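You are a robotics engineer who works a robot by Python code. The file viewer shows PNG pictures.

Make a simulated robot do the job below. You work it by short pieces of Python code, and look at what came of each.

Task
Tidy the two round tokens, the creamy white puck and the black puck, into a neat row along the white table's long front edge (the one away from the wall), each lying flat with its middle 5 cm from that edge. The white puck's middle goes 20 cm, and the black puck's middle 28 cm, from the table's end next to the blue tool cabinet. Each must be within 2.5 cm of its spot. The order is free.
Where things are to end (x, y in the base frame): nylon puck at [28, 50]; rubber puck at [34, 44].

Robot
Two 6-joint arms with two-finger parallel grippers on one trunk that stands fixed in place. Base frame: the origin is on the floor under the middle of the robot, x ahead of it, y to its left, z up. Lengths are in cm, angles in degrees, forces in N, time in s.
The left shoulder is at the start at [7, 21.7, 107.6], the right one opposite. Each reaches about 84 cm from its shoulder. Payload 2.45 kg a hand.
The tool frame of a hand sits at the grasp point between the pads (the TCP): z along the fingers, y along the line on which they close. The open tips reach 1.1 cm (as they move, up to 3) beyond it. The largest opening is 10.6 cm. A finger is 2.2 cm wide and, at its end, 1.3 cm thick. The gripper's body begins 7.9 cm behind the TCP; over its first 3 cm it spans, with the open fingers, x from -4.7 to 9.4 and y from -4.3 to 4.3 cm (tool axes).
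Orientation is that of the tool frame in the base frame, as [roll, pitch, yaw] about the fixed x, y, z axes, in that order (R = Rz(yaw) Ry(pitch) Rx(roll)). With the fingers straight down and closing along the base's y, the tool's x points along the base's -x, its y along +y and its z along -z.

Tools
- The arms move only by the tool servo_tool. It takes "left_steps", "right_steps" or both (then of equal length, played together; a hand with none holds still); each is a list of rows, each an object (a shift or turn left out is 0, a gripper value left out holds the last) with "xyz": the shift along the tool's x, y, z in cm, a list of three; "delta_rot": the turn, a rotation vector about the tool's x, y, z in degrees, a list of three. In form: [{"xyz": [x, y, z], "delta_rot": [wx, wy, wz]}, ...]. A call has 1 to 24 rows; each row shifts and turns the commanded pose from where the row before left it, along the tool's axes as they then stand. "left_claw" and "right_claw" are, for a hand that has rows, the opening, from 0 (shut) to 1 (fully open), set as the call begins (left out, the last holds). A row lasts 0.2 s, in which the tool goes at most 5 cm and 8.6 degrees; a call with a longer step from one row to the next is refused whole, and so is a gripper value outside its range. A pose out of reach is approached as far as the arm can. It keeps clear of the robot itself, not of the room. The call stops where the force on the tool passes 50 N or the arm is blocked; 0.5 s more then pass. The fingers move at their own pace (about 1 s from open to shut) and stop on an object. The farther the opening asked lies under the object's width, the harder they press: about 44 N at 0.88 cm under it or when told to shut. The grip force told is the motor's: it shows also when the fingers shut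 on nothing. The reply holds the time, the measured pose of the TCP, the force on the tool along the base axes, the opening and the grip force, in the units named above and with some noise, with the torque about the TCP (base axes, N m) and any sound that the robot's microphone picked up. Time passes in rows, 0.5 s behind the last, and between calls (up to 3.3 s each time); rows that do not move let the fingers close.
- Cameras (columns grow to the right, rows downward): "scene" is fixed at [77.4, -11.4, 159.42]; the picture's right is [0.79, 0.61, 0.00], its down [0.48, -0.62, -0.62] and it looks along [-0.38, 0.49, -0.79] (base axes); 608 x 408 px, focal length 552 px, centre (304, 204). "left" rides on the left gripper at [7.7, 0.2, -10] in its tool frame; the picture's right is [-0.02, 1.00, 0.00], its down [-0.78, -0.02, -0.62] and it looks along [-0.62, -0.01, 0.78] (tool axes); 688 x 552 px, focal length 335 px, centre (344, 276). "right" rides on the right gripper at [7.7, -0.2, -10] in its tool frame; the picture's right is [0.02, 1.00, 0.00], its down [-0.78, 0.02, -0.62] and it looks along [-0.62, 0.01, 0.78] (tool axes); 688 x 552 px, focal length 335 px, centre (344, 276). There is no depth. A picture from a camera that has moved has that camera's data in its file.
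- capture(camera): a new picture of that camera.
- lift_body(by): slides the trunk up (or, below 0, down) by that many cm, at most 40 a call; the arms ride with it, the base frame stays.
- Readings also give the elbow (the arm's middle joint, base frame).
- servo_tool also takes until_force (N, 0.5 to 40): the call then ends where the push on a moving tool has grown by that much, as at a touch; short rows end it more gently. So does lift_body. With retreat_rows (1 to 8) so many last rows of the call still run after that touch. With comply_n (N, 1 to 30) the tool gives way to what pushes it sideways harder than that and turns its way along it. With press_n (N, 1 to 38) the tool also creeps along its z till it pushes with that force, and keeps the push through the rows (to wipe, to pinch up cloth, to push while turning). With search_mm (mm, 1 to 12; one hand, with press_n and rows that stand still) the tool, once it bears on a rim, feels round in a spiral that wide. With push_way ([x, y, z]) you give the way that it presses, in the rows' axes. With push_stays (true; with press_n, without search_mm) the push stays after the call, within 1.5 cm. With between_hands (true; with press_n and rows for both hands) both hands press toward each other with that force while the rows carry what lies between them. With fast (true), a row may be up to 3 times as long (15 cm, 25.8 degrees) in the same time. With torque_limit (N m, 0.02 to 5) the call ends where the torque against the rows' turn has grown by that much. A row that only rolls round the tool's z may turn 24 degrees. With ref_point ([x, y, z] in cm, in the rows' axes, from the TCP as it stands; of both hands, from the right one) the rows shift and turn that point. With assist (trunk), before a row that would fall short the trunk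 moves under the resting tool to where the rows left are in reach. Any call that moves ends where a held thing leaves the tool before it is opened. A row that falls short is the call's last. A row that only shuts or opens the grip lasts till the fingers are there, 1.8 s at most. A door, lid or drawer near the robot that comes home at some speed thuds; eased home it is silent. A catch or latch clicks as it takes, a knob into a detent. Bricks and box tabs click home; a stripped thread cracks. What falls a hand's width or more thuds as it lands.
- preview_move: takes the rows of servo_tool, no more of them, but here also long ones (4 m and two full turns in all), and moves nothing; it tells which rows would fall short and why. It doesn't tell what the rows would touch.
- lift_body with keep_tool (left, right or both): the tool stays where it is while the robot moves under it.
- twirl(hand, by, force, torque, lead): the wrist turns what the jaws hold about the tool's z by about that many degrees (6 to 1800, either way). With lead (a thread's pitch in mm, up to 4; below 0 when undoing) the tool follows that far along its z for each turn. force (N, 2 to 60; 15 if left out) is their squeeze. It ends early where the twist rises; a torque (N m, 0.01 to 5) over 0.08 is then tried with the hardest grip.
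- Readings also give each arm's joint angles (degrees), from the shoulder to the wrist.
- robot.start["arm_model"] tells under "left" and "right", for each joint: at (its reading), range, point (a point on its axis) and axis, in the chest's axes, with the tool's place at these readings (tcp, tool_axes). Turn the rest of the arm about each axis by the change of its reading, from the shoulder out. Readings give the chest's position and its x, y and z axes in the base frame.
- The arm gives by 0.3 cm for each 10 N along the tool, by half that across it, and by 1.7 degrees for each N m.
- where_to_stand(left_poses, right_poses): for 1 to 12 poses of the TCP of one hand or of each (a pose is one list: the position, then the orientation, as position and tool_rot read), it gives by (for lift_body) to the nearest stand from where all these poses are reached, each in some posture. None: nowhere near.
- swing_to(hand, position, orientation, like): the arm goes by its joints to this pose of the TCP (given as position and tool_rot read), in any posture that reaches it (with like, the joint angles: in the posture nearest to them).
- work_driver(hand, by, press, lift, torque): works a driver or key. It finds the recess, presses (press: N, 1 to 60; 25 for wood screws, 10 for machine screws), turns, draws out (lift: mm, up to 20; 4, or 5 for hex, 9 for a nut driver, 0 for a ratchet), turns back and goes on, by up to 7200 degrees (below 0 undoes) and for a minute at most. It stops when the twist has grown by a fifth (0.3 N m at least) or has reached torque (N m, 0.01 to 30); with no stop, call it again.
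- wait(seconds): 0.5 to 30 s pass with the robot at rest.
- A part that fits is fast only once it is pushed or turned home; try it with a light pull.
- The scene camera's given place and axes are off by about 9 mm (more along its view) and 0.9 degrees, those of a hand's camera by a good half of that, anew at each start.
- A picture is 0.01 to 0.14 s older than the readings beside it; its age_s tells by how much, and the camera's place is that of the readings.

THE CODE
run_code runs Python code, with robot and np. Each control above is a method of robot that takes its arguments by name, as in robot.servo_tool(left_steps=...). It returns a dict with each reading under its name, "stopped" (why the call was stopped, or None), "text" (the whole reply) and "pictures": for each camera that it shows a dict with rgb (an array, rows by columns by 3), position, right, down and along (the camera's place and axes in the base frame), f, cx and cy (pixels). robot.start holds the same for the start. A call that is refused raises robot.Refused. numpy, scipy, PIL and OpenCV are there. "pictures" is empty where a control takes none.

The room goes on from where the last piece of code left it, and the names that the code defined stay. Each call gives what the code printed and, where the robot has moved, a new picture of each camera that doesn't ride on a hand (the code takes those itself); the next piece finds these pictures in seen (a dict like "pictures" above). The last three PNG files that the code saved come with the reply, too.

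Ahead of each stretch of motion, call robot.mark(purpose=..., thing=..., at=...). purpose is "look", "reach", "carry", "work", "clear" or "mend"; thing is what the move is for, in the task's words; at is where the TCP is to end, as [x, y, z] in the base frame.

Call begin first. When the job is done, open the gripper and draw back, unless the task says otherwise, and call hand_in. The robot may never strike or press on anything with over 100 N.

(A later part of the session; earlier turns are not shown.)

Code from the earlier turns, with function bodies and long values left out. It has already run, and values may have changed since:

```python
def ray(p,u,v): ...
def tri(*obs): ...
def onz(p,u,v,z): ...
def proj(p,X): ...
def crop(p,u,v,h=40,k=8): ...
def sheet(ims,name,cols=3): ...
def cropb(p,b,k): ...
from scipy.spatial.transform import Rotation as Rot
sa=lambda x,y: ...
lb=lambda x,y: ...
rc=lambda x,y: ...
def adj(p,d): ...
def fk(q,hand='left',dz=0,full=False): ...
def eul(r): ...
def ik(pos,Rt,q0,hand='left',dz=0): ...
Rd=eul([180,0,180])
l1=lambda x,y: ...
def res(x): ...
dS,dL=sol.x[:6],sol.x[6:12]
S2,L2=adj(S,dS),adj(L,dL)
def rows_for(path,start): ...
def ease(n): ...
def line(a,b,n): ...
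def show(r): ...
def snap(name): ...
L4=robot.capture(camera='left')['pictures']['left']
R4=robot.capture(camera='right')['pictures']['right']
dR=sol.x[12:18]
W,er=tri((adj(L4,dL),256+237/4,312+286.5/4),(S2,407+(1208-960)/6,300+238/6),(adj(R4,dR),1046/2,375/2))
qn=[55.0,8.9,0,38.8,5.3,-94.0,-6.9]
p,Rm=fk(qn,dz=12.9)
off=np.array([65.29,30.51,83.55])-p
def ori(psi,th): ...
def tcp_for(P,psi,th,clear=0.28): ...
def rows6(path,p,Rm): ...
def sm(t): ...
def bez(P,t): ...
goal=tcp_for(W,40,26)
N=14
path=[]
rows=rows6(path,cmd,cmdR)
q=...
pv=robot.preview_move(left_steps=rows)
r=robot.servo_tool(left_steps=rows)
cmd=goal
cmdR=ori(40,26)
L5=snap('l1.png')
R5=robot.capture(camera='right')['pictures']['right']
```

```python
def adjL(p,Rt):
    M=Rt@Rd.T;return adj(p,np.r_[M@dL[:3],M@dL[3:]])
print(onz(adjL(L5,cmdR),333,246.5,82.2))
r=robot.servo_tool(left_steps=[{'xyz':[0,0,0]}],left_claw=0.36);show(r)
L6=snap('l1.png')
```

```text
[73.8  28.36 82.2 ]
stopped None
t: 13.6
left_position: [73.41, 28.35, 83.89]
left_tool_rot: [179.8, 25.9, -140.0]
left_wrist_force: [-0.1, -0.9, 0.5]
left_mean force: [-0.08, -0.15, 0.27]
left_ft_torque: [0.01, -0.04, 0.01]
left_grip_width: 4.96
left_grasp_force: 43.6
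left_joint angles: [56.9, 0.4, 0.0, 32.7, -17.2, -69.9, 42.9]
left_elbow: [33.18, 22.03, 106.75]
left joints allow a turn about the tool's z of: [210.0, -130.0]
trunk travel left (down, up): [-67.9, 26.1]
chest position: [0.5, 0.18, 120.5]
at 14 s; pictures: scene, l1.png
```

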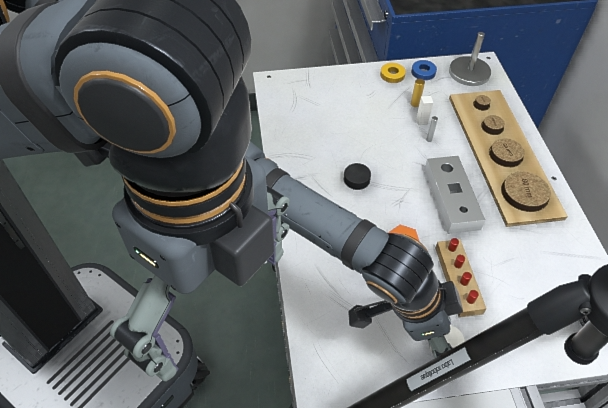

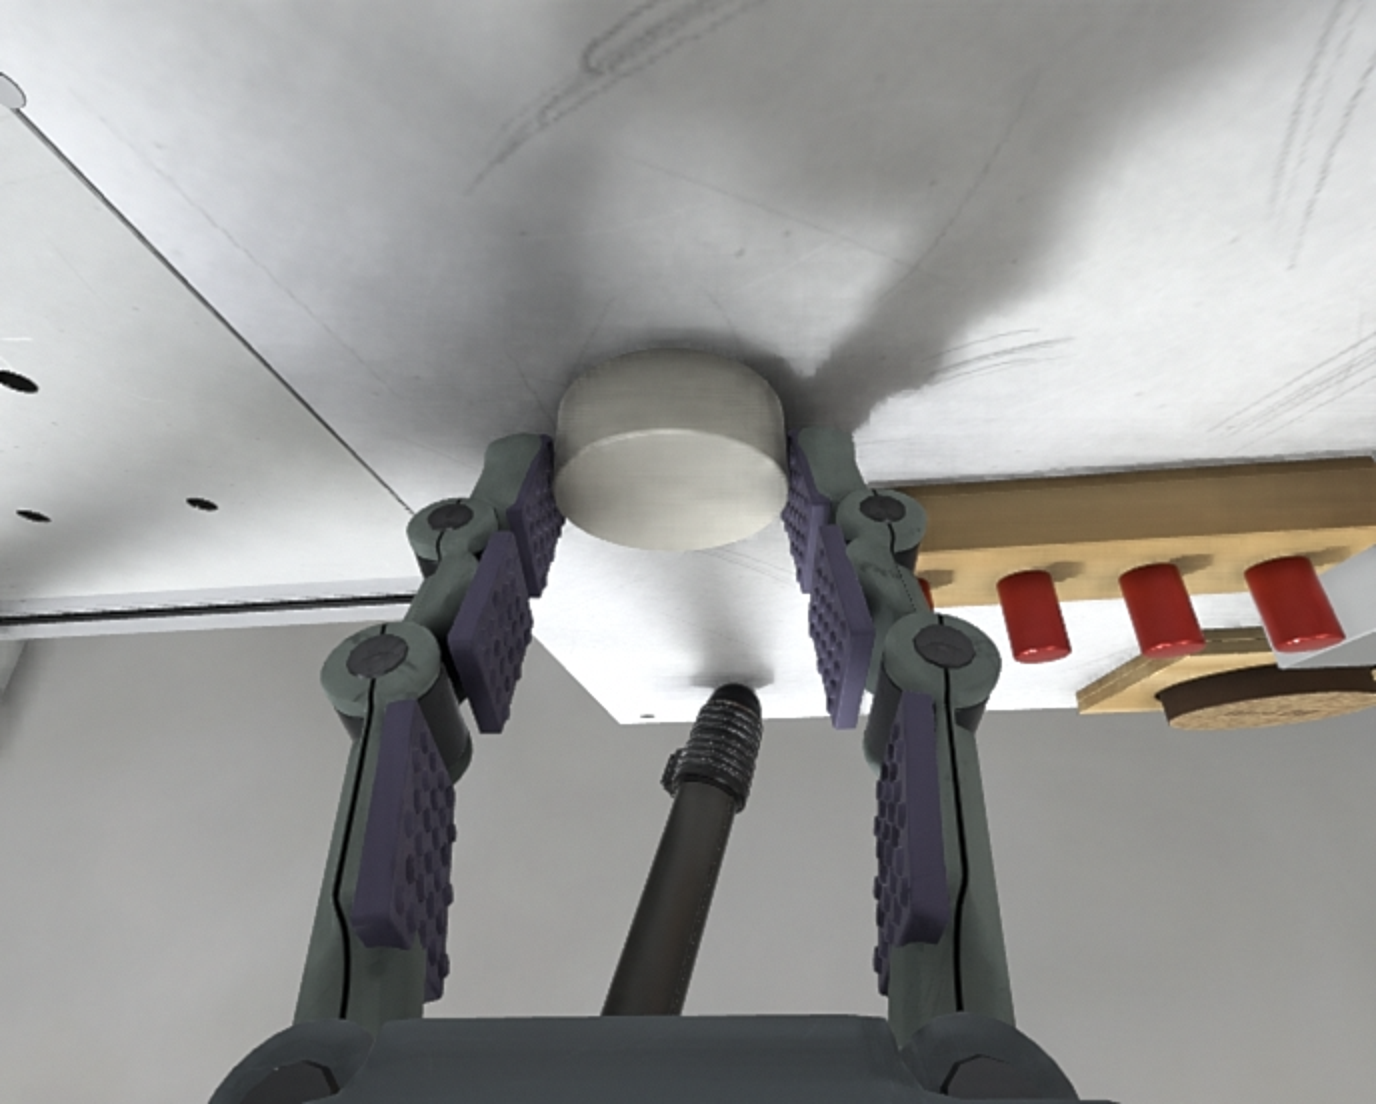

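```python
WS=np.array([28.0,49.6]);BS=np.array([33.7,43.9])
PSI=115
place=tcp_for(WS,PSI,26)
robot.mark(purpose='carry',thing='creamy white puck',at=[float(v) for v in place])
r=robot.lift_body(by=12);print(r['text'],r['stopped'])
cmd=cmd+[0,0,12]
L7=snap('l1.png')
goal=place+[0,0,1.0];N=20;path=[]
for i in range(1,N+1):
    t=i/N;u=0.25*t+0.75*sm(t);a=sm((t-0.15)/0.8)*0.6+0.4*np.clip((t-0.15)/0.8,0,1)
    path.append((bez([cmd,cmd+[-16,7,0],goal+[4,-2,8],goal],u),ori(40+(PSI-40)*a,26)))
rows=rows6(path,cmd,cmdR)
q=r['left_joint angles'];dz=r['chest position'][2]-107.59
for (w,Rw),ro in zip(path,rows):
    q,e_=ik(w-off,Rw,q,dz=dz);P=fk(q,dz=dz,full=True)[2]
    print(w,round(np.linalg.norm(ro['xyz']),1),round(np.linalg.norm(ro['delta_rot']),1),q.round(0),round(e_,2),'wrist',P[5].round(0),'elbow',P[3].round(0))
print(robot.preview_move(left_steps=rows)['text'])
```

```text
t: 15.6
left_position: [73.38, 28.26, 95.75]
left_tool_rot: [179.8, 25.8, -140.0]
left_wrist_force: [0.8, 0.1, -0.5]
left_ft_torque: [0.01, 0.01, -0.01]
left_grip_width: 4.96
left_grasp_force: 44.1
left_joint angles: [56.7, 0.5, 0.0, 32.9, -17.1, -69.9, 42.8]
left_elbow: [33.36, 21.98, 118.75]
right_position: [60.73, 0.51, 133.88]
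right_tool_rot: [-179.9, -0.1, -179.9]
right_wrist_force: [-0.2, -0.7, -0.5]
right_ft_torque: [-0.02, 0.0, 0.0]
right_grip_width: 10.6
right_grasp_force: 0.0
right_joint angles: [112.6, -20.9, 0.0, 1.9, 8.4, -112.8, 22.6]
right_elbow: [31.55, -11.22, 145.95]
trunk travel left (down, up): [-79.9, 14.1]
chest position: [0.66, 0.2, 132.58]
chest axes: [[1.0, 0.0, -0.0044], [0.0, 1.0, -0.0009], [0.0044, 0.0009, 1.0]] None
[72.58 28.7  95.86] 0.9 0.0 [ 53.   1.   0.  39. -16. -73.  42.] 0.0 wrist [ 65.  23. 116.] elbow [ 33.  22. 117.]
[71.19 29.32 95.84] 1.5 0.0 [ 48.   1.   0.  48. -16. -76.  40.] 0.0 wrist [ 64.  23. 116.] elbow [ 31.  23. 115.]
[69.29 30.15 95.8 ] 2.1 0.0 [ 43.   3.   0.  57. -14. -80.  39.] 0.0 wrist [ 62.  24. 115.] elbow [ 29.  23. 113.]
[66.93 31.2  95.71] 2.6 2.4 [ 38.   4.   0.  66. -14. -83.  40.] 0.0 wrist [ 60.  25. 115.] elbow [ 27.  24. 111.]
[64.13 32.44 95.56] 3.1 3.3 [ 32.   5.   0.  74. -13. -87.  42.] 0.0 wrist [ 57.  26. 115.] elbow [ 25.  25. 109.]
[60.95 33.85 95.33] 3.5 4.1 [ 27.   7.   0.  82. -12. -91.  45.] 0.0 wrist [ 54.  27. 115.] elbow [ 23.  26. 108.]
[57.49 35.4  95.  ] 3.8 4.8 [ 21.  10.   0.  89. -11. -94.  50.] 0.0 wrist [ 52.  28. 115.] elbow [ 20.  27. 106.]
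[53.84 37.04 94.57] 4.0 5.3 [ 15.  14.   0.  96.  -9. -97.  56.] 0.0 wrist [ 49.  29. 114.] elbow [ 17.  29. 106.]
[50.12 38.72 94.02] 4.1 5.7 [  9.  18.   0. 101.  -5. -99.  63.] 0.0 wrist [ 46.  30. 114.] elbow [ 15.  31. 105.]
[46.44 40.38 93.36] 4.1 5.9 [   4.   24.    0.  106.   -1. -101.   71.] 0.0 wrist [ 43.  31. 113.] elbow [ 12.  34. 106.]
[42.93 41.97 92.58] 3.9 6.1 [  -2.   30.    0.  109.    4. -102.   81.] 0.0 wrist [ 40.  33. 112.] elbow [  9.  37. 107.]
[39.7  43.44 91.7 ] 3.7 6.1 [  -8.   36.    0.  112.   10. -101.   92.] 0.0 wrist [ 38.  34. 111.] elbow [  6.  39. 109.]
[36.84 44.75 90.74] 3.3 5.9 [ -14.   43.    0.  113.   16. -100.  102.] 0.0 wrist [ 36.  35. 110.] elbow [  5.  42. 111.]
[34.41 45.87 89.73] 2.9 5.7 [-18.  48.   0. 113.  20. -98. 111.] 0.0 wrist [ 35.  36. 109.] elbow [  4.  44. 113.]
[32.44 46.78 88.7 ] 2.4 5.3 [-22.  51.   0. 113.  24. -96. 118.] 0.0 wrist [ 34.  37. 108.] elbow [  3.  45. 114.]
[30.93 47.49 87.69] 2.0 4.8 [-24.  53.   0. 111.  26. -94. 124.] 0.0 wrist [ 33.  38. 107.] elbow [  2.  46. 115.]
[29.84 48.   86.75] 1.5 4.1 [-25.  53.   0. 110.  27. -93. 127.] 0.0 wrist [ 33.  39. 106.] elbow [  2.  46. 115.]
[29.11 48.35 85.93] 1.2 3.3 [-25.  53.   0. 108.  27. -93. 129.] 0.0 wrist [ 32.  40. 106.] elbow [  2.  45. 115.]
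[28.66 48.57 85.28] 0.8 2.4 [-25.  52.   0. 107.  27. -93. 131.] 0.0 wrist [ 32.  40. 105.] elbow [  2.  45. 115.]
[28.43 48.69 84.86] 0.5 0.0 [-25.  51.   0. 107.  27. -92. 131.] 0.0 wrist [ 32.  40. 105.] elbow [  2.  45. 115.]
every row is in reach
at 16 s; pictures: scene, l1.png
```

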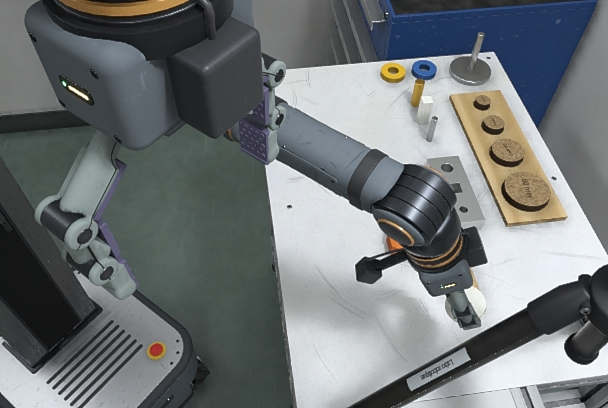

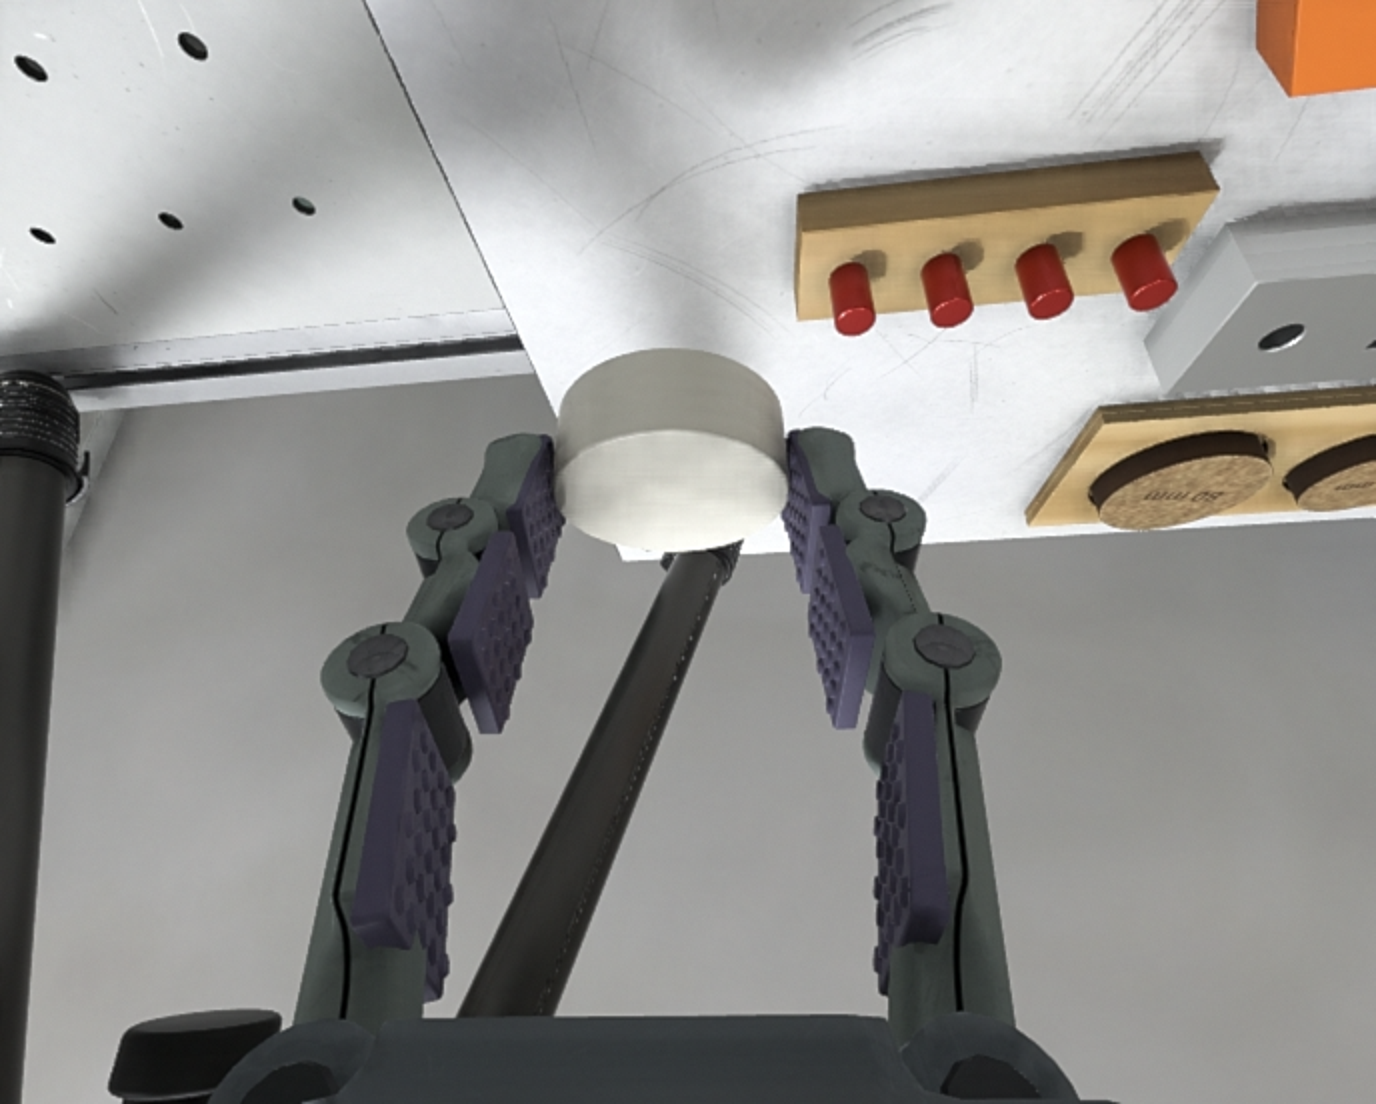

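```python
r=robot.servo_tool(left_steps=rows);show(r);cmd=goal;cmdR=ori(PSI,26)
if not r['stopped'] and abs(r['left_grip_width']-4.96)<0.3 and np.linalg.norm(np.array(r['left_position'])-goal)<0.5:
    g2=place+[0,0,-0.1]
    r=robot.servo_tool(left_steps=rows6([(cmd+(g2-cmd)*s_,cmdR) for s_ in(.35,.65,.85,1)],cmd,cmdR),until_force=4);show(r);cmd=g2
L8=snap('l1.png')
```

```text
stopped None
t: 20.8
left_position: [28.56, 48.58, 84.78]
left_tool_rot: [180.0, 25.8, -65.0]
left_wrist_force: [0.1, 0.9, 0.2]
left_ft_torque: [0.03, 0.0, 0.0]
left_grip_width: 4.96
left_grasp_force: 43.8
left_joint angles: [-25.2, 51.2, 0.0, 106.5, 26.6, -92.0, 130.4]
left_elbow: [1.71, 44.66, 114.46]
left joints allow a turn about the tool's z of: [300.0, -40.0]
trunk travel left (down, up): [-79.9, 14.1]
chest position: [0.35, 0.17, 132.58]
stopped None
t: 22.0
left_position: [28.45, 48.75, 83.81]
left_tool_rot: [179.9, 25.9, -65.0]
left_wrist_force: [-0.3, 0.1, 1.4]
left_ft_torque: [0.01, 0.06, 0.03]
left_grip_width: 4.96
left_grasp_force: 44.0
left_joint angles: [-24.1, 48.4, 0.0, 104.6, 23.9, -91.8, 128.4]
left_elbow: [1.51, 44.08, 113.29]
left joints allow a turn about the tool's z of: [300.0, -40.0]
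trunk travel left (down, up): [-79.9, 14.1]
chest position: [0.35, 0.15, 132.58]
at 22 s; pictures: scene, l1.png
```

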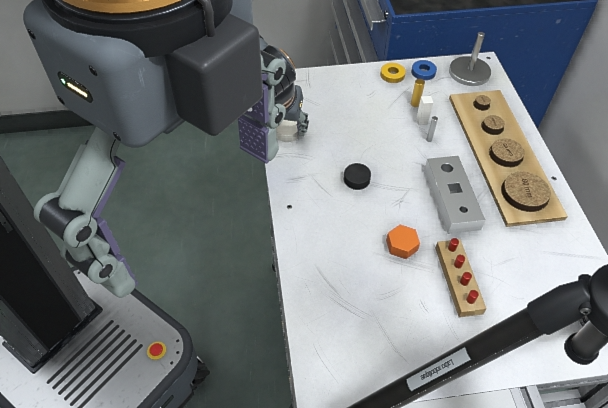

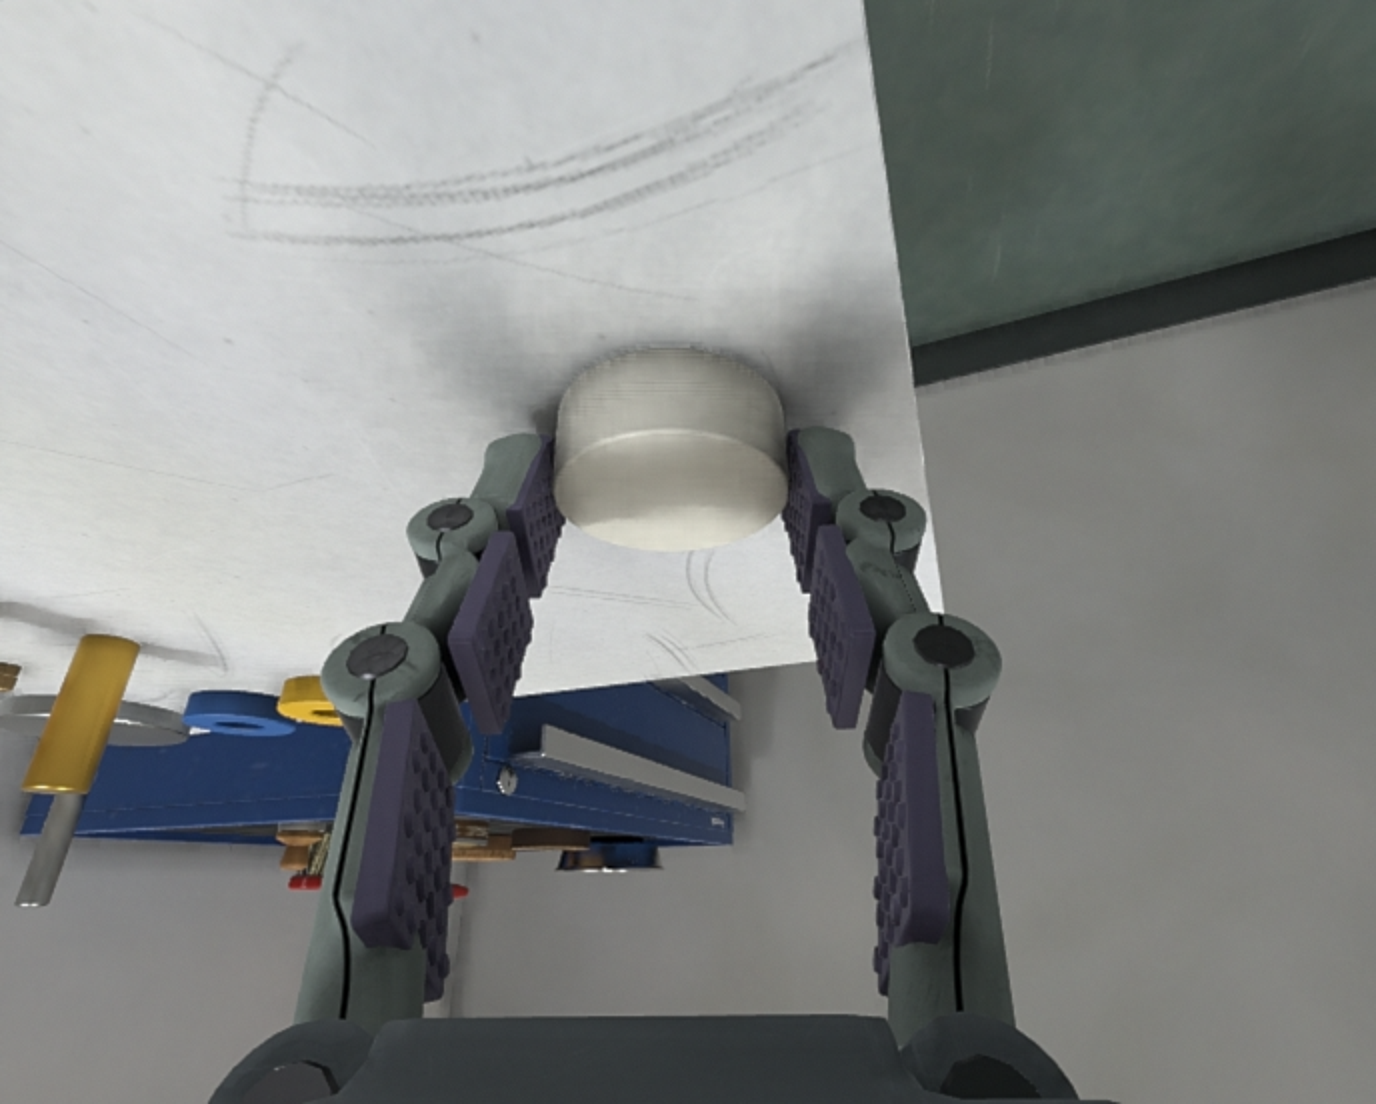

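```python
L8a=adjL(L8,cmdR)
for z in(80.1,80.4):
    a,b=onz(L8a,862/2,0,z),onz(L8a,943/2,606/2,z);c=onz(L8a,670/2,490/2,z+1.8);en=onz(L8a,812/2,661/2,z)
    u=(b-a)/np.linalg.norm(b-a);print(a,b,c,'from front',np.cross(u,c-a)[2],'from end',(en-c)@u)
print('black',onz(S2,357.5,173.3,82.16))
B=np.array([45.4,47.9])
goal=tcp_for(B,PSI,26)+[0,0,-0.1];N=15;path=[]
for i in range(1,N+1):
    t=i/N;u=0.35*t+0.65*sm(t)
    path.append((bez([cmd,cmd+[0,0,4.5],(cmd+goal)/2+[0,0,8],goal+[0,0,4.5],goal],u),cmdR))
path=[]
for i in range(1,N+1):
    t=i/N;s_=sm((t-0.14)/0.62)
    h=5.0*min(sm(t/0.34),sm((1-t)/0.46))
    path.append((cmd+(goal-cmd)*s_+[0,0,h],cmdR))
rows=rows6(path,cmd,cmdR)
for (w,Rw),ro in zip(path,rows):print(w,round(np.linalg.norm(ro['xyz']),1))
print(robot.preview_move(left_steps=rows)['text'])
```

```text
[29.34 40.89 80.1 ] [14.35 55.75 80.1 ] [28.33 49.17 81.9 ] from front -5.1680084393808166 from end 19.782535388898808
[29.46 40.8  80.4 ] [14.96 55.17 80.4 ] [28.52 48.71 82.2 ] from front -4.961288158247119 from end 19.22531273099336
black [45.4  47.96 82.16]
[28.43 48.69 84.26] 0.5
[28.43 48.69 85.46] 1.2
[28.88 48.64 86.91] 1.5
[30.31 48.5  88.16] 1.9
[32.45 48.29 88.75] 2.2
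[35.04 48.04 88.76] 2.6
[37.83 47.77 88.76] 2.8
[40.55 47.5  88.76] 2.7
[42.95 47.27 88.53] 2.4
[44.76 47.09 87.83] 2.0
[45.73 47.   86.85] 1.4
[45.83 46.99 85.77] 1.1
[45.83 46.99 84.78] 1.0
[45.83 46.99 84.04] 0.7
[45.83 46.99 83.76] 0.3
every row is in reach
at 22 s; pictures: scene
```

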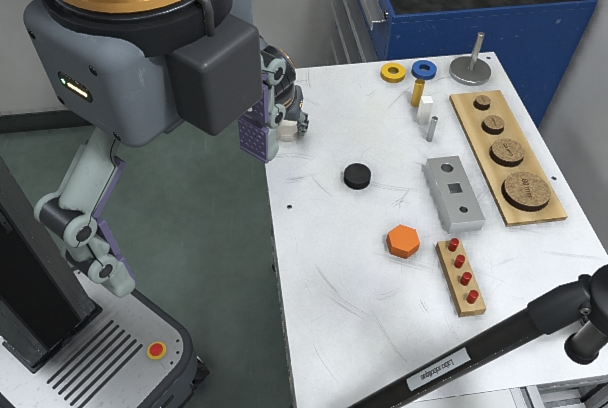

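```python
robot.mark(purpose='clear',thing='creamy white puck',at=[float(v) for v in cmd])
r=robot.servo_tool(left_steps=[{'xyz':[0,0,0]}],left_claw=0.68);print(r['left_grip_width'],r['stopped'])
if r['left_grip_width']>6.5:
    robot.mark(purpose='reach',thing='black puck',at=[float(v) for v in goal])
    r=robot.servo_tool(left_steps=rows);show(r);cmd=goal
L9=snap('l1.png')
```

```text
7.22 None
stopped None
t: 26.1
left_position: [46.05, 47.07, 83.83]
left_tool_rot: [179.9, 25.9, -65.2]
left_wrist_force: [1.0, 0.5, -0.4]
left_ft_torque: [0.03, 0.0, -0.04]
left_grip_width: 7.22
left_grasp_force: 0.1
left_joint angles: [17.1, 22.5, 0.0, 69.9, -3.3, -96.0, 106.4]
left_elbow: [17.52, 33.11, 107.22]
left joints allow a turn about the tool's z of: [270.0, -60.0]
trunk travel left (down, up): [-79.9, 14.1]
chest position: [0.48, 0.17, 132.69]
at 26 s; pictures: scene, l1.png
```

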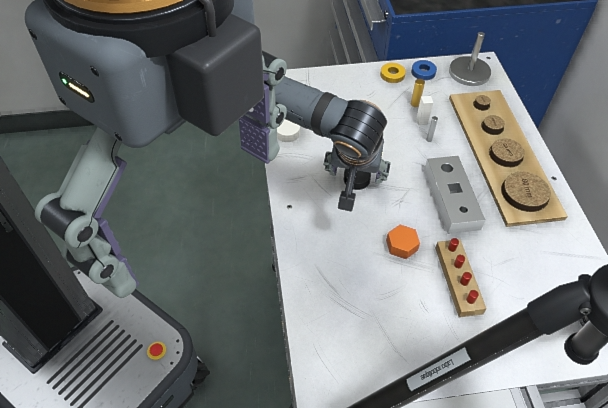

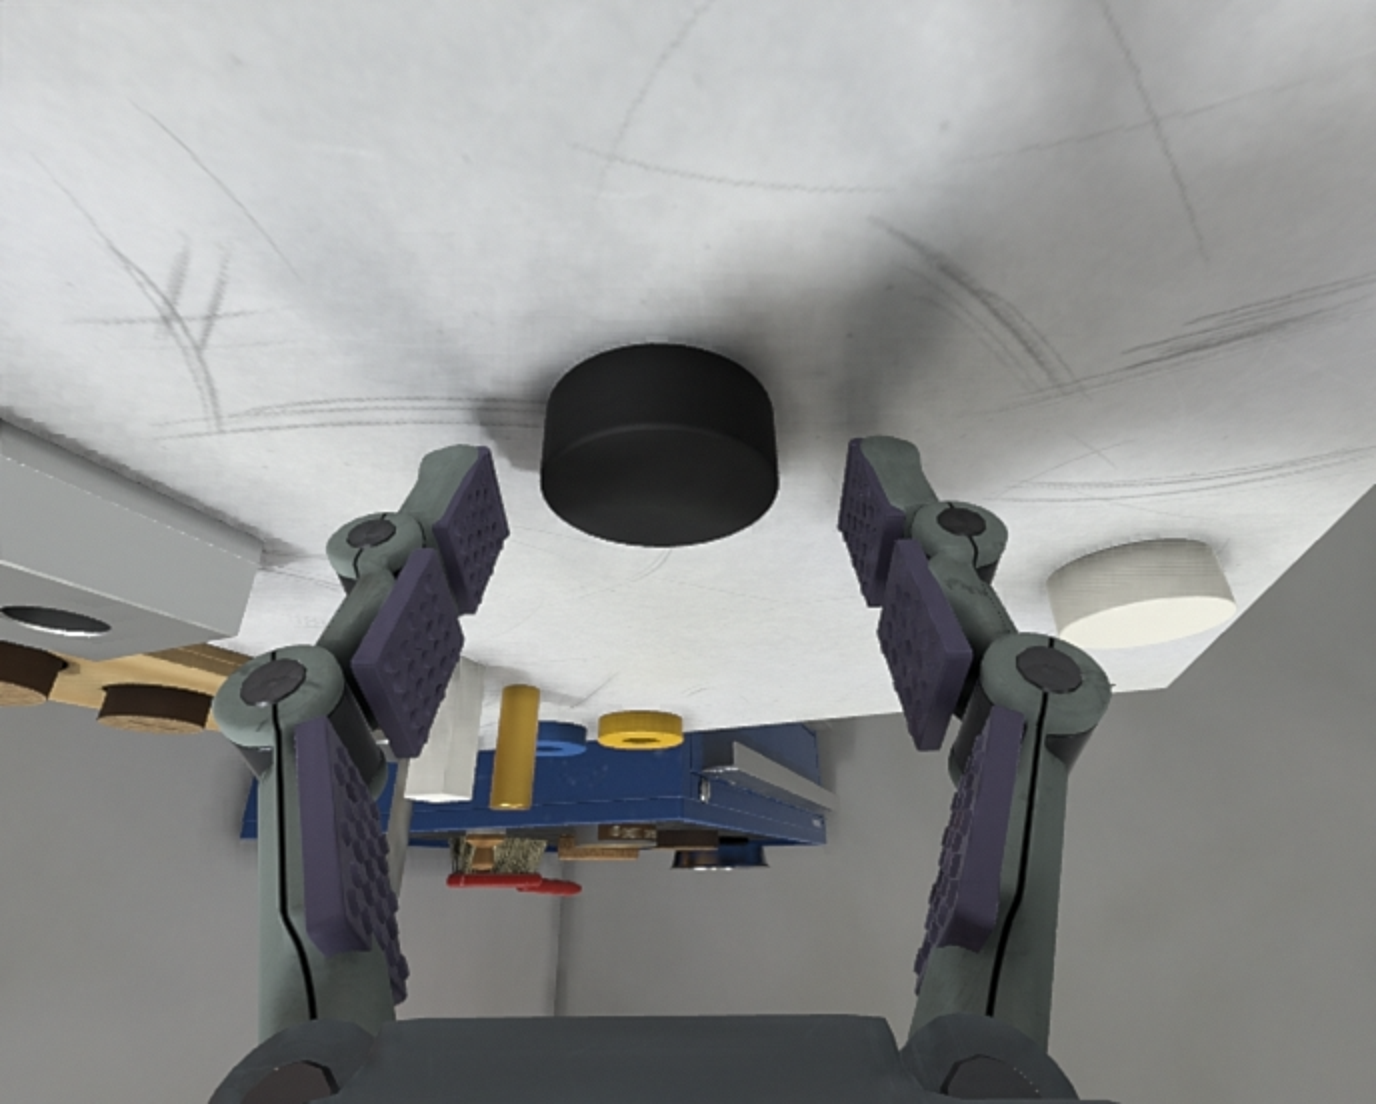

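```python
place=np.array([34.05,43.15,83.72]);goal=place+[0,0,0.9];N=11;path=[]
for i in range(1,N+1):
    t=i/N;u=0.35*t+0.65*sm(t)
    path.append((bez([cmd,cmd+[0,0,4.5],goal+[0,0,3.5],goal],u),cmdR))
rows=rows6(path,cmd,cmdR)
print(robot.preview_move(left_steps=rows)['text'])
r=robot.servo_tool(left_steps=[{'xyz':[0,0,0]}],left_claw=0.36);print(r['left_grip_width'],r['left_grasp_force'],r['left_position'],r['left_wrist_force'],r['stopped'])
if 4.6<r['left_grip_width']<5.3 and r['left_grasp_force']>25:
    robot.mark(purpose='carry',thing='black puck',at=[float(v) for v in place])
    r=robot.servo_tool(left_steps=rows);show(r);cmd=goal
    if not r['stopped'] and r['left_grip_width']>4.6 and np.linalg.norm(np.array(r['left_position'])-goal)<0.5:
        r=robot.servo_tool(left_steps=rows6([(cmd+(place-cmd)*s_,cmdR) for s_ in(.35,.65,.85,1)],cmd,cmdR),until_force=4);show(r);cmd=place
L10=snap('l1.png')
```

```text
every row is in reach
4.95 40.8 [46.03, 47.03, 83.82] [0.6, 0.2, 1.1] None
stopped None
t: 29.5
left_position: [34.09, 43.27, 84.6]
left_tool_rot: [179.8, 25.9, -65.2]
left_wrist_force: [0.1, 0.0, -0.5]
left_ft_torque: [-0.02, 0.02, 0.0]
left_grip_width: 4.95
left_grasp_force: 43.9
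left_joint angles: [-9.6, 29.4, 0.0, 101.7, 6.3, -103.5, 117.8]
left_elbow: [5.62, 36.24, 106.6]
left joints allow a turn about the tool's z of: [290.0, -50.0]
trunk travel left (down, up): [-79.9, 14.1]
chest position: [0.43, 0.06, 132.55]
stopped None
t: 30.7
left_position: [34.11, 43.2, 83.81]
left_tool_rot: [179.8, 25.9, -65.2]
left_wrist_force: [-0.3, -0.2, -0.3]
left_ft_torque: [0.01, 0.01, 0.01]
left_grip_width: 4.95
left_grasp_force: 44.0
left_joint angles: [-9.4, 28.3, 0.0, 100.2, 5.1, -102.3, 117.3]
left_elbow: [5.68, 35.75, 106.16]
left joints allow a turn about the tool's z of: [290.0, -50.0]
trunk travel left (down, up): [-79.9, 14.1]
chest position: [0.43, 0.05, 132.55]
at 31 s; pictures: scene, l1.png
```

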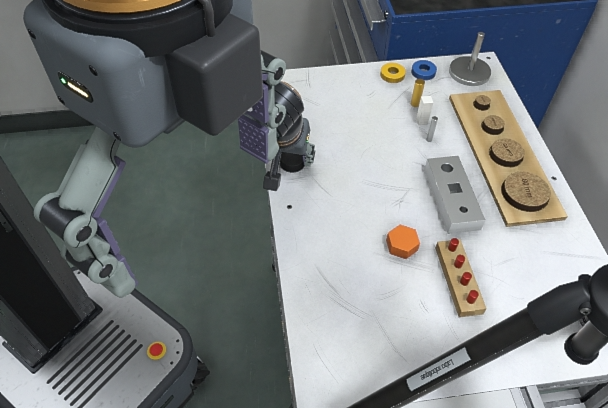

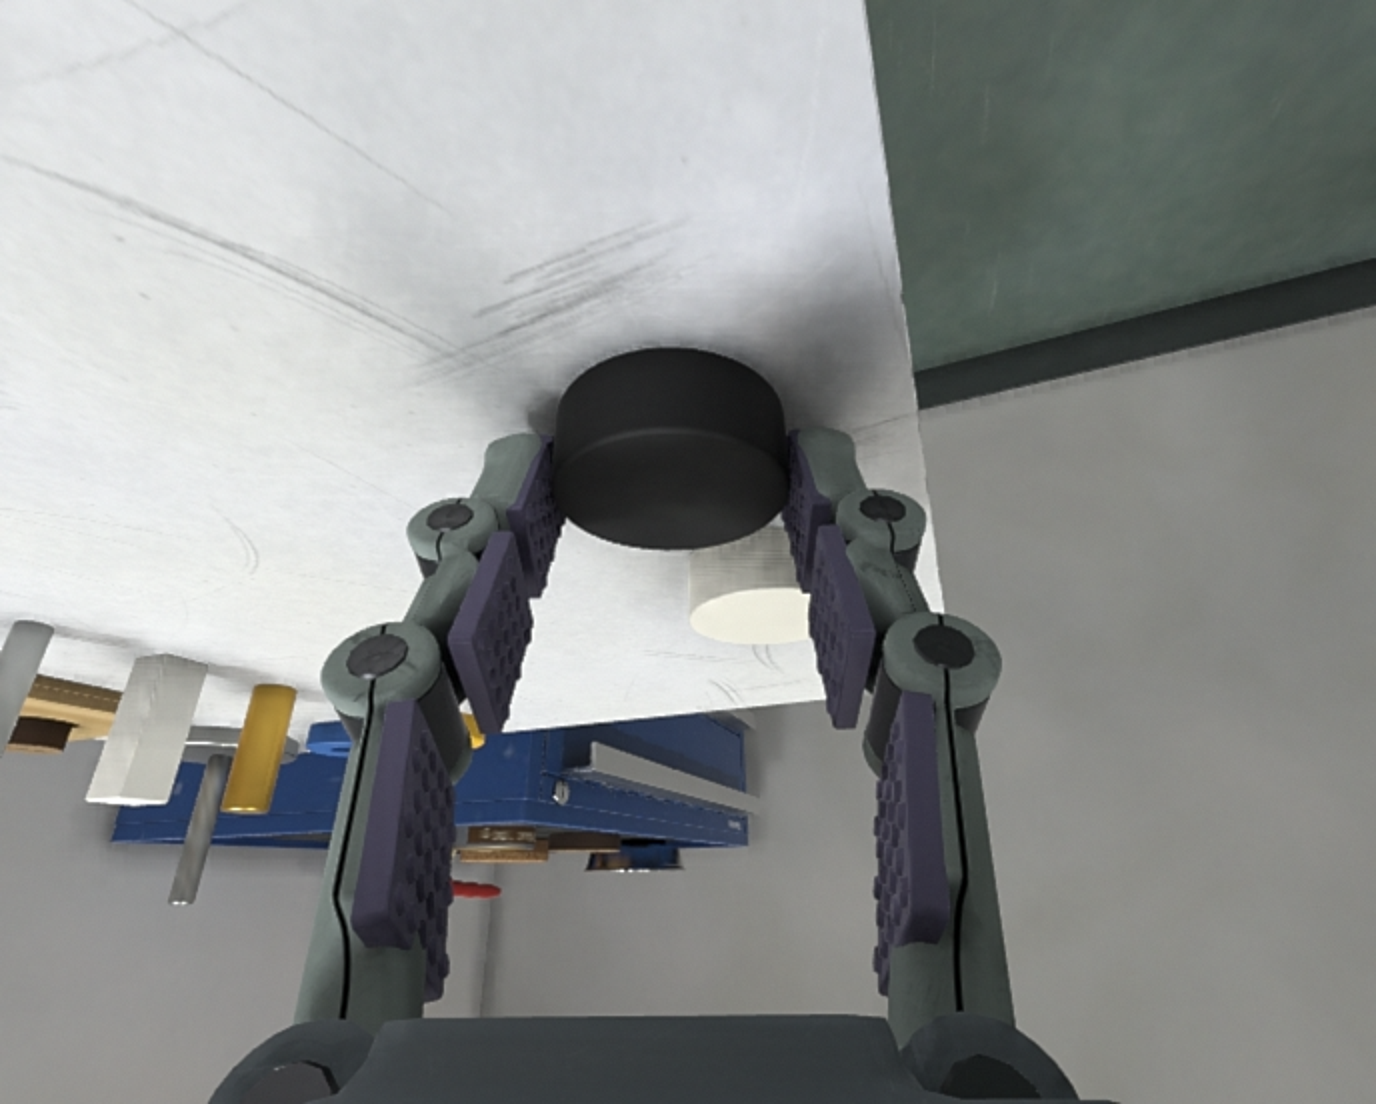

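```python
for back in ([4,-5.5,13],[6,-5.5,12],[7,-5,11],[8,-4,10]):
    goal=cmd+back;N=8
    path=[(bez([cmd,cmd+[0.7,-1.5,6],goal],0.3*(i/N)+0.7*sm(i/N)),cmdR) for i in range(1,N+1)]
    rows=rows6(path,cmd,cmdR);tx=robot.preview_move(left_steps=rows)['text'];print(back,tx)
    if 'every row' in tx:break
if 'every row' in tx:
    robot.mark(purpose='clear',thing='black puck',at=[float(v) for v in goal])
    r=robot.servo_tool(left_steps=[{'xyz':[0,0,0]}],left_claw=0.7);print(r['left_grip_width'])
    if r['left_grip_width']>6.5:
        r=robot.servo_tool(left_steps=rows,left_claw=1.0);show(r);cmd=goal
L11=snap('l1.png')
S11=robot.capture(camera='scene')['pictures']['scene'];cropb(S11,(240,100,340,200),8).save('b.png')
```

```text
[4, -5.5, 13] left hand would fall short: row 5, 6, 7, 8 (row 5: joint 5 at its end (1 is at the shoulder); short by 1.5 cm and 0.0 degrees; the last pose is in reach with the trunk moved by 10.0 cm; with assist the robot looks for a place from which the rows are in reach)
[6, -5.5, 12] left hand would fall short: row 5, 6, 7, 8 (row 5: joint 5 at its end (1 is at the shoulder); short by 1.2 cm and 0.0 degrees; the last pose is in reach with the trunk moved by 10.0 cm; with assist the robot looks for a place from which the rows are in reach)
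[7, -5, 11] left hand would fall short: row 5, 6, 7, 8 (row 5: joint 5 at its end (1 is at the shoulder); short by 0.7 cm and 0.0 degrees; the last pose is in reach with the trunk moved by 5.0 cm; with assist the robot looks for a place from which the rows are in reach)
[8, -4, 10] left hand would fall short: row 6, 7, 8 (row 6: joint 5 at its end (1 is at the shoulder); short by 2.1 cm and 0.0 degrees; the last pose is in reach with the trunk moved by 5.0 cm; with assist the robot looks for a place from which the rows are in reach)
at 31 s; pictures: scene, l1.png, b.png
```

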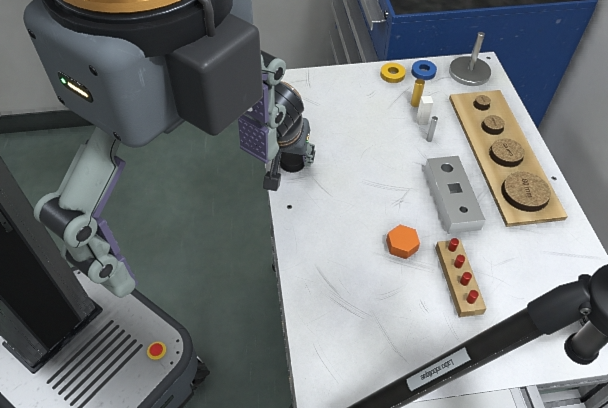

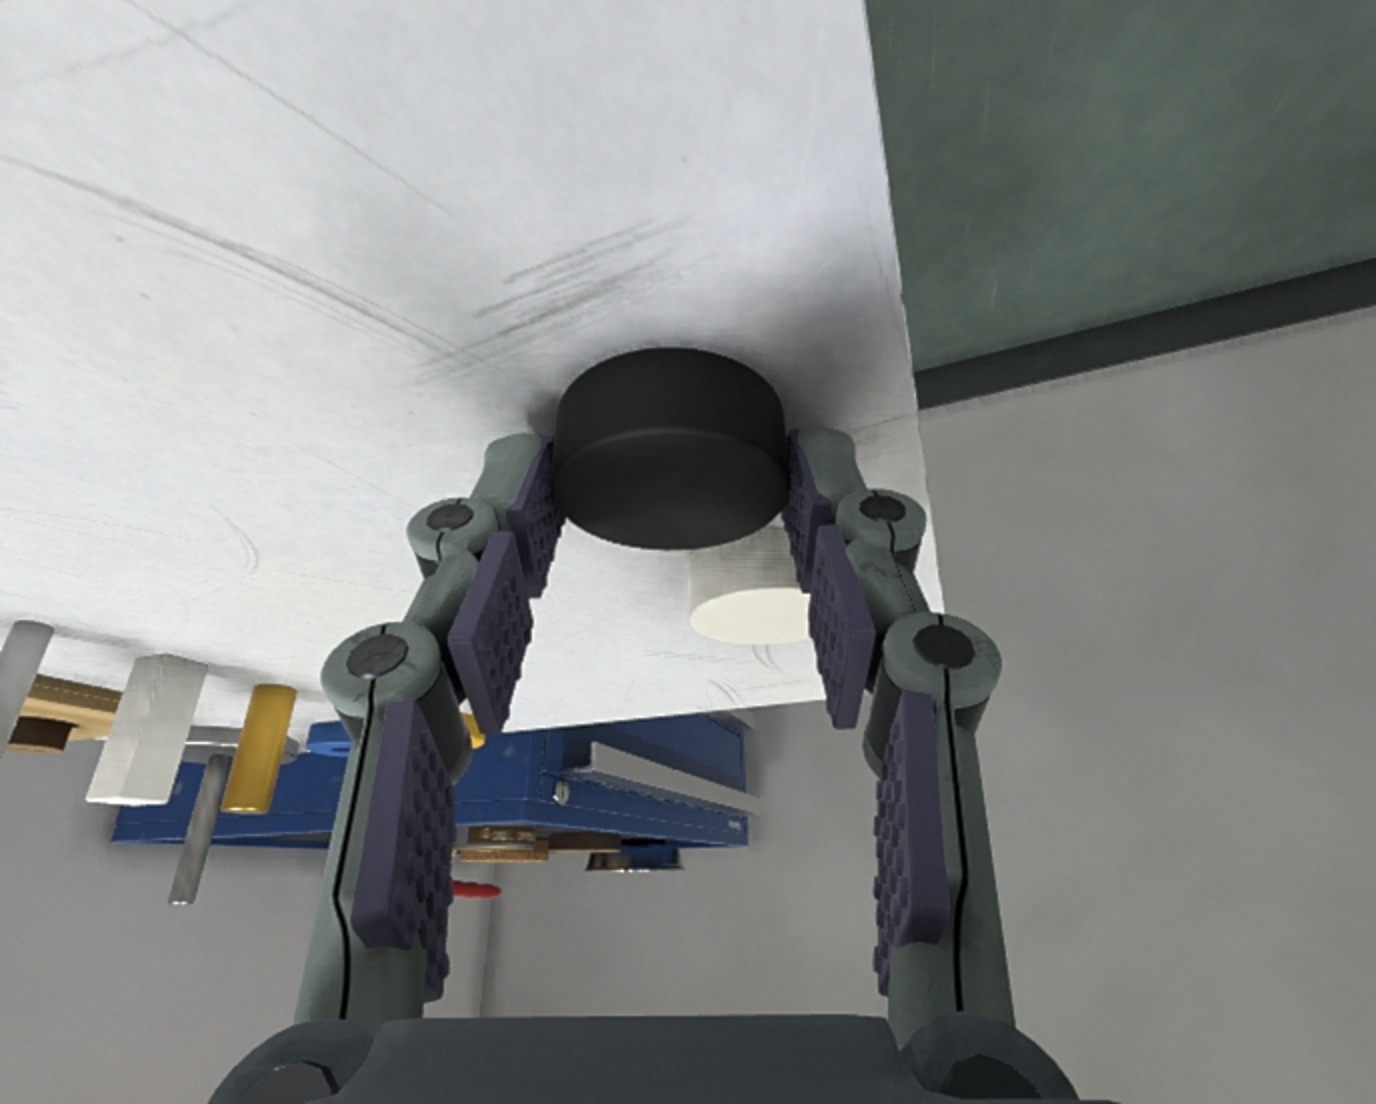

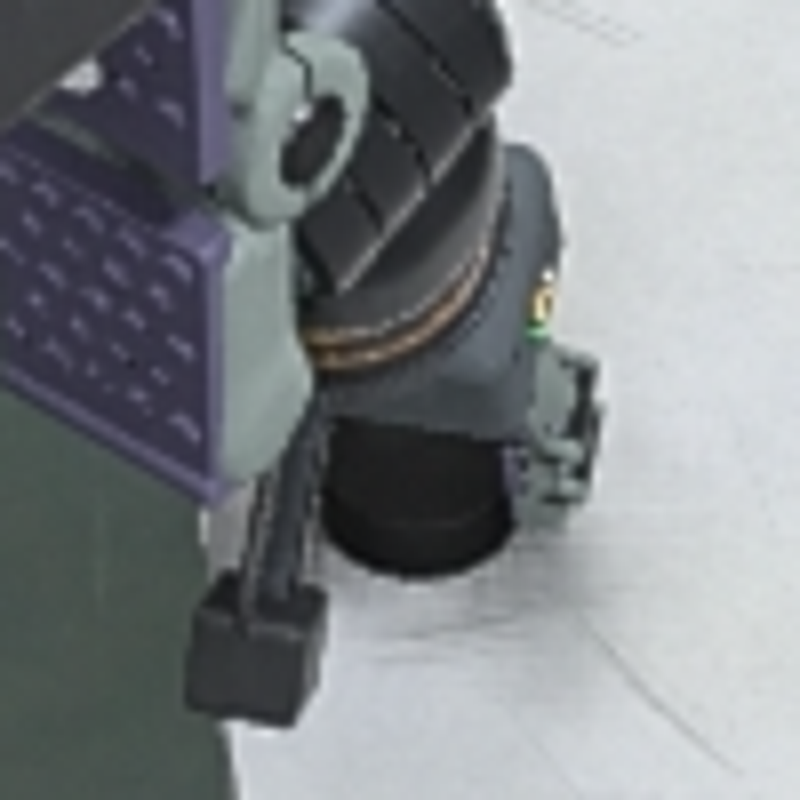

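```python
ok=False
for back,psi2 in (([6,-6,13],95),([7,-6,13],88),([8,-6,13],80),([10,-6,12],75)):
    goal=cmd+back;N=10;path=[]
    for i in range(1,N+1):
        t=i/N;u=0.3*t+0.7*sm(t)
        path.append((bez([cmd,cmd+[0.7,-1.5,6],goal],u),ori(PSI+(psi2-PSI)*np.clip((u-0.12)/0.88,0,1),26)))
    rows=rows6(path,cmd,cmdR);tx=robot.preview_move(left_steps=rows)['text'];print(back,psi2,tx)
    q=r['left_joint angles'];j6=[]
    for w,Rw in path:
        q,e_=ik(w-off,Rw,q,dz=24.96);j6.append(round(q[5]))
    print(j6,q)
    if 'every row' in tx and min(j6)>-114: ok=True;break
if ok:
    robot.mark(purpose='clear',thing='black puck',at=[float(v) for v in goal])
    r=robot.servo_tool(left_steps=[{'xyz':[0,0,0]}],left_claw=0.7);print(r['left_grip_width'])
    if r['left_grip_width']>6.5:
        r=robot.servo_tool(left_steps=rows,left_claw=1.0);show(r);cmd=goal;cmdR=path[-1][1]
    L11=snap('l1.png')
    S11=robot.capture(camera='scene')['pictures']['scene'];cropb(S11,(240,100,340,200),8).save('b.png')
```

```text
[6, -6, 13] 95 left hand would fall short: row 8, 9, 10 (row 8: joint 5 at its end (1 is at the shoulder); short by 1.9 cm and 2.0 degrees; the last pose is in reach with the trunk moved by 5.0 cm; with assist the robot looks for a place from which the rows are in reach)
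[-103, -105, -107, -109, -111, -113, -115, -115, -115, -115] [  -1.85   19.7     0.    118.6    -7.92 -115.     91.53]
[7, -6, 13] 88 left hand would fall short: row 10 (row 10: joint 5 at its end (1 is at the shoulder); short by 1.2 cm and 1.0 degrees; the last pose is in reach with the trunk moved by 5.0 cm; with assist the robot looks for a place from which the rows are in reach)
[-103, -105, -106, -108, -110, -112, -114, -115, -115, -115] [  -0.13   19.46    0.    117.69   -7.59 -115.     84.74]
[8, -6, 13] 80 every row is in reach
[-103, -105, -106, -107, -108, -110, -111, -112, -113, -113] [   0.42   20.06    0.    117.57   -6.07 -113.43   77.98]
7.44
stopped None
t: 34.0
left_position: [42.06, 37.13, 96.83]
left_tool_rot: [-180.0, 26.1, -100.0]
left_wrist_force: [0.1, -0.4, -0.2]
left_ft_torque: [-0.02, 0.0, 0.02]
left_grip_width: 10.59
left_grasp_force: 0.1
left_joint angles: [0.4, 20.1, 0.0, 117.6, -6.1, -113.2, 78.1]
left_elbow: [10.05, 31.95, 104.64]
left joints allow a turn about the tool's z of: [250.0, -90.0]
trunk travel left (down, up): [-79.9, 14.1]
chest position: [0.45, 0.01, 132.55]
at 34 s; pictures: scene, l1.png, b.png
```

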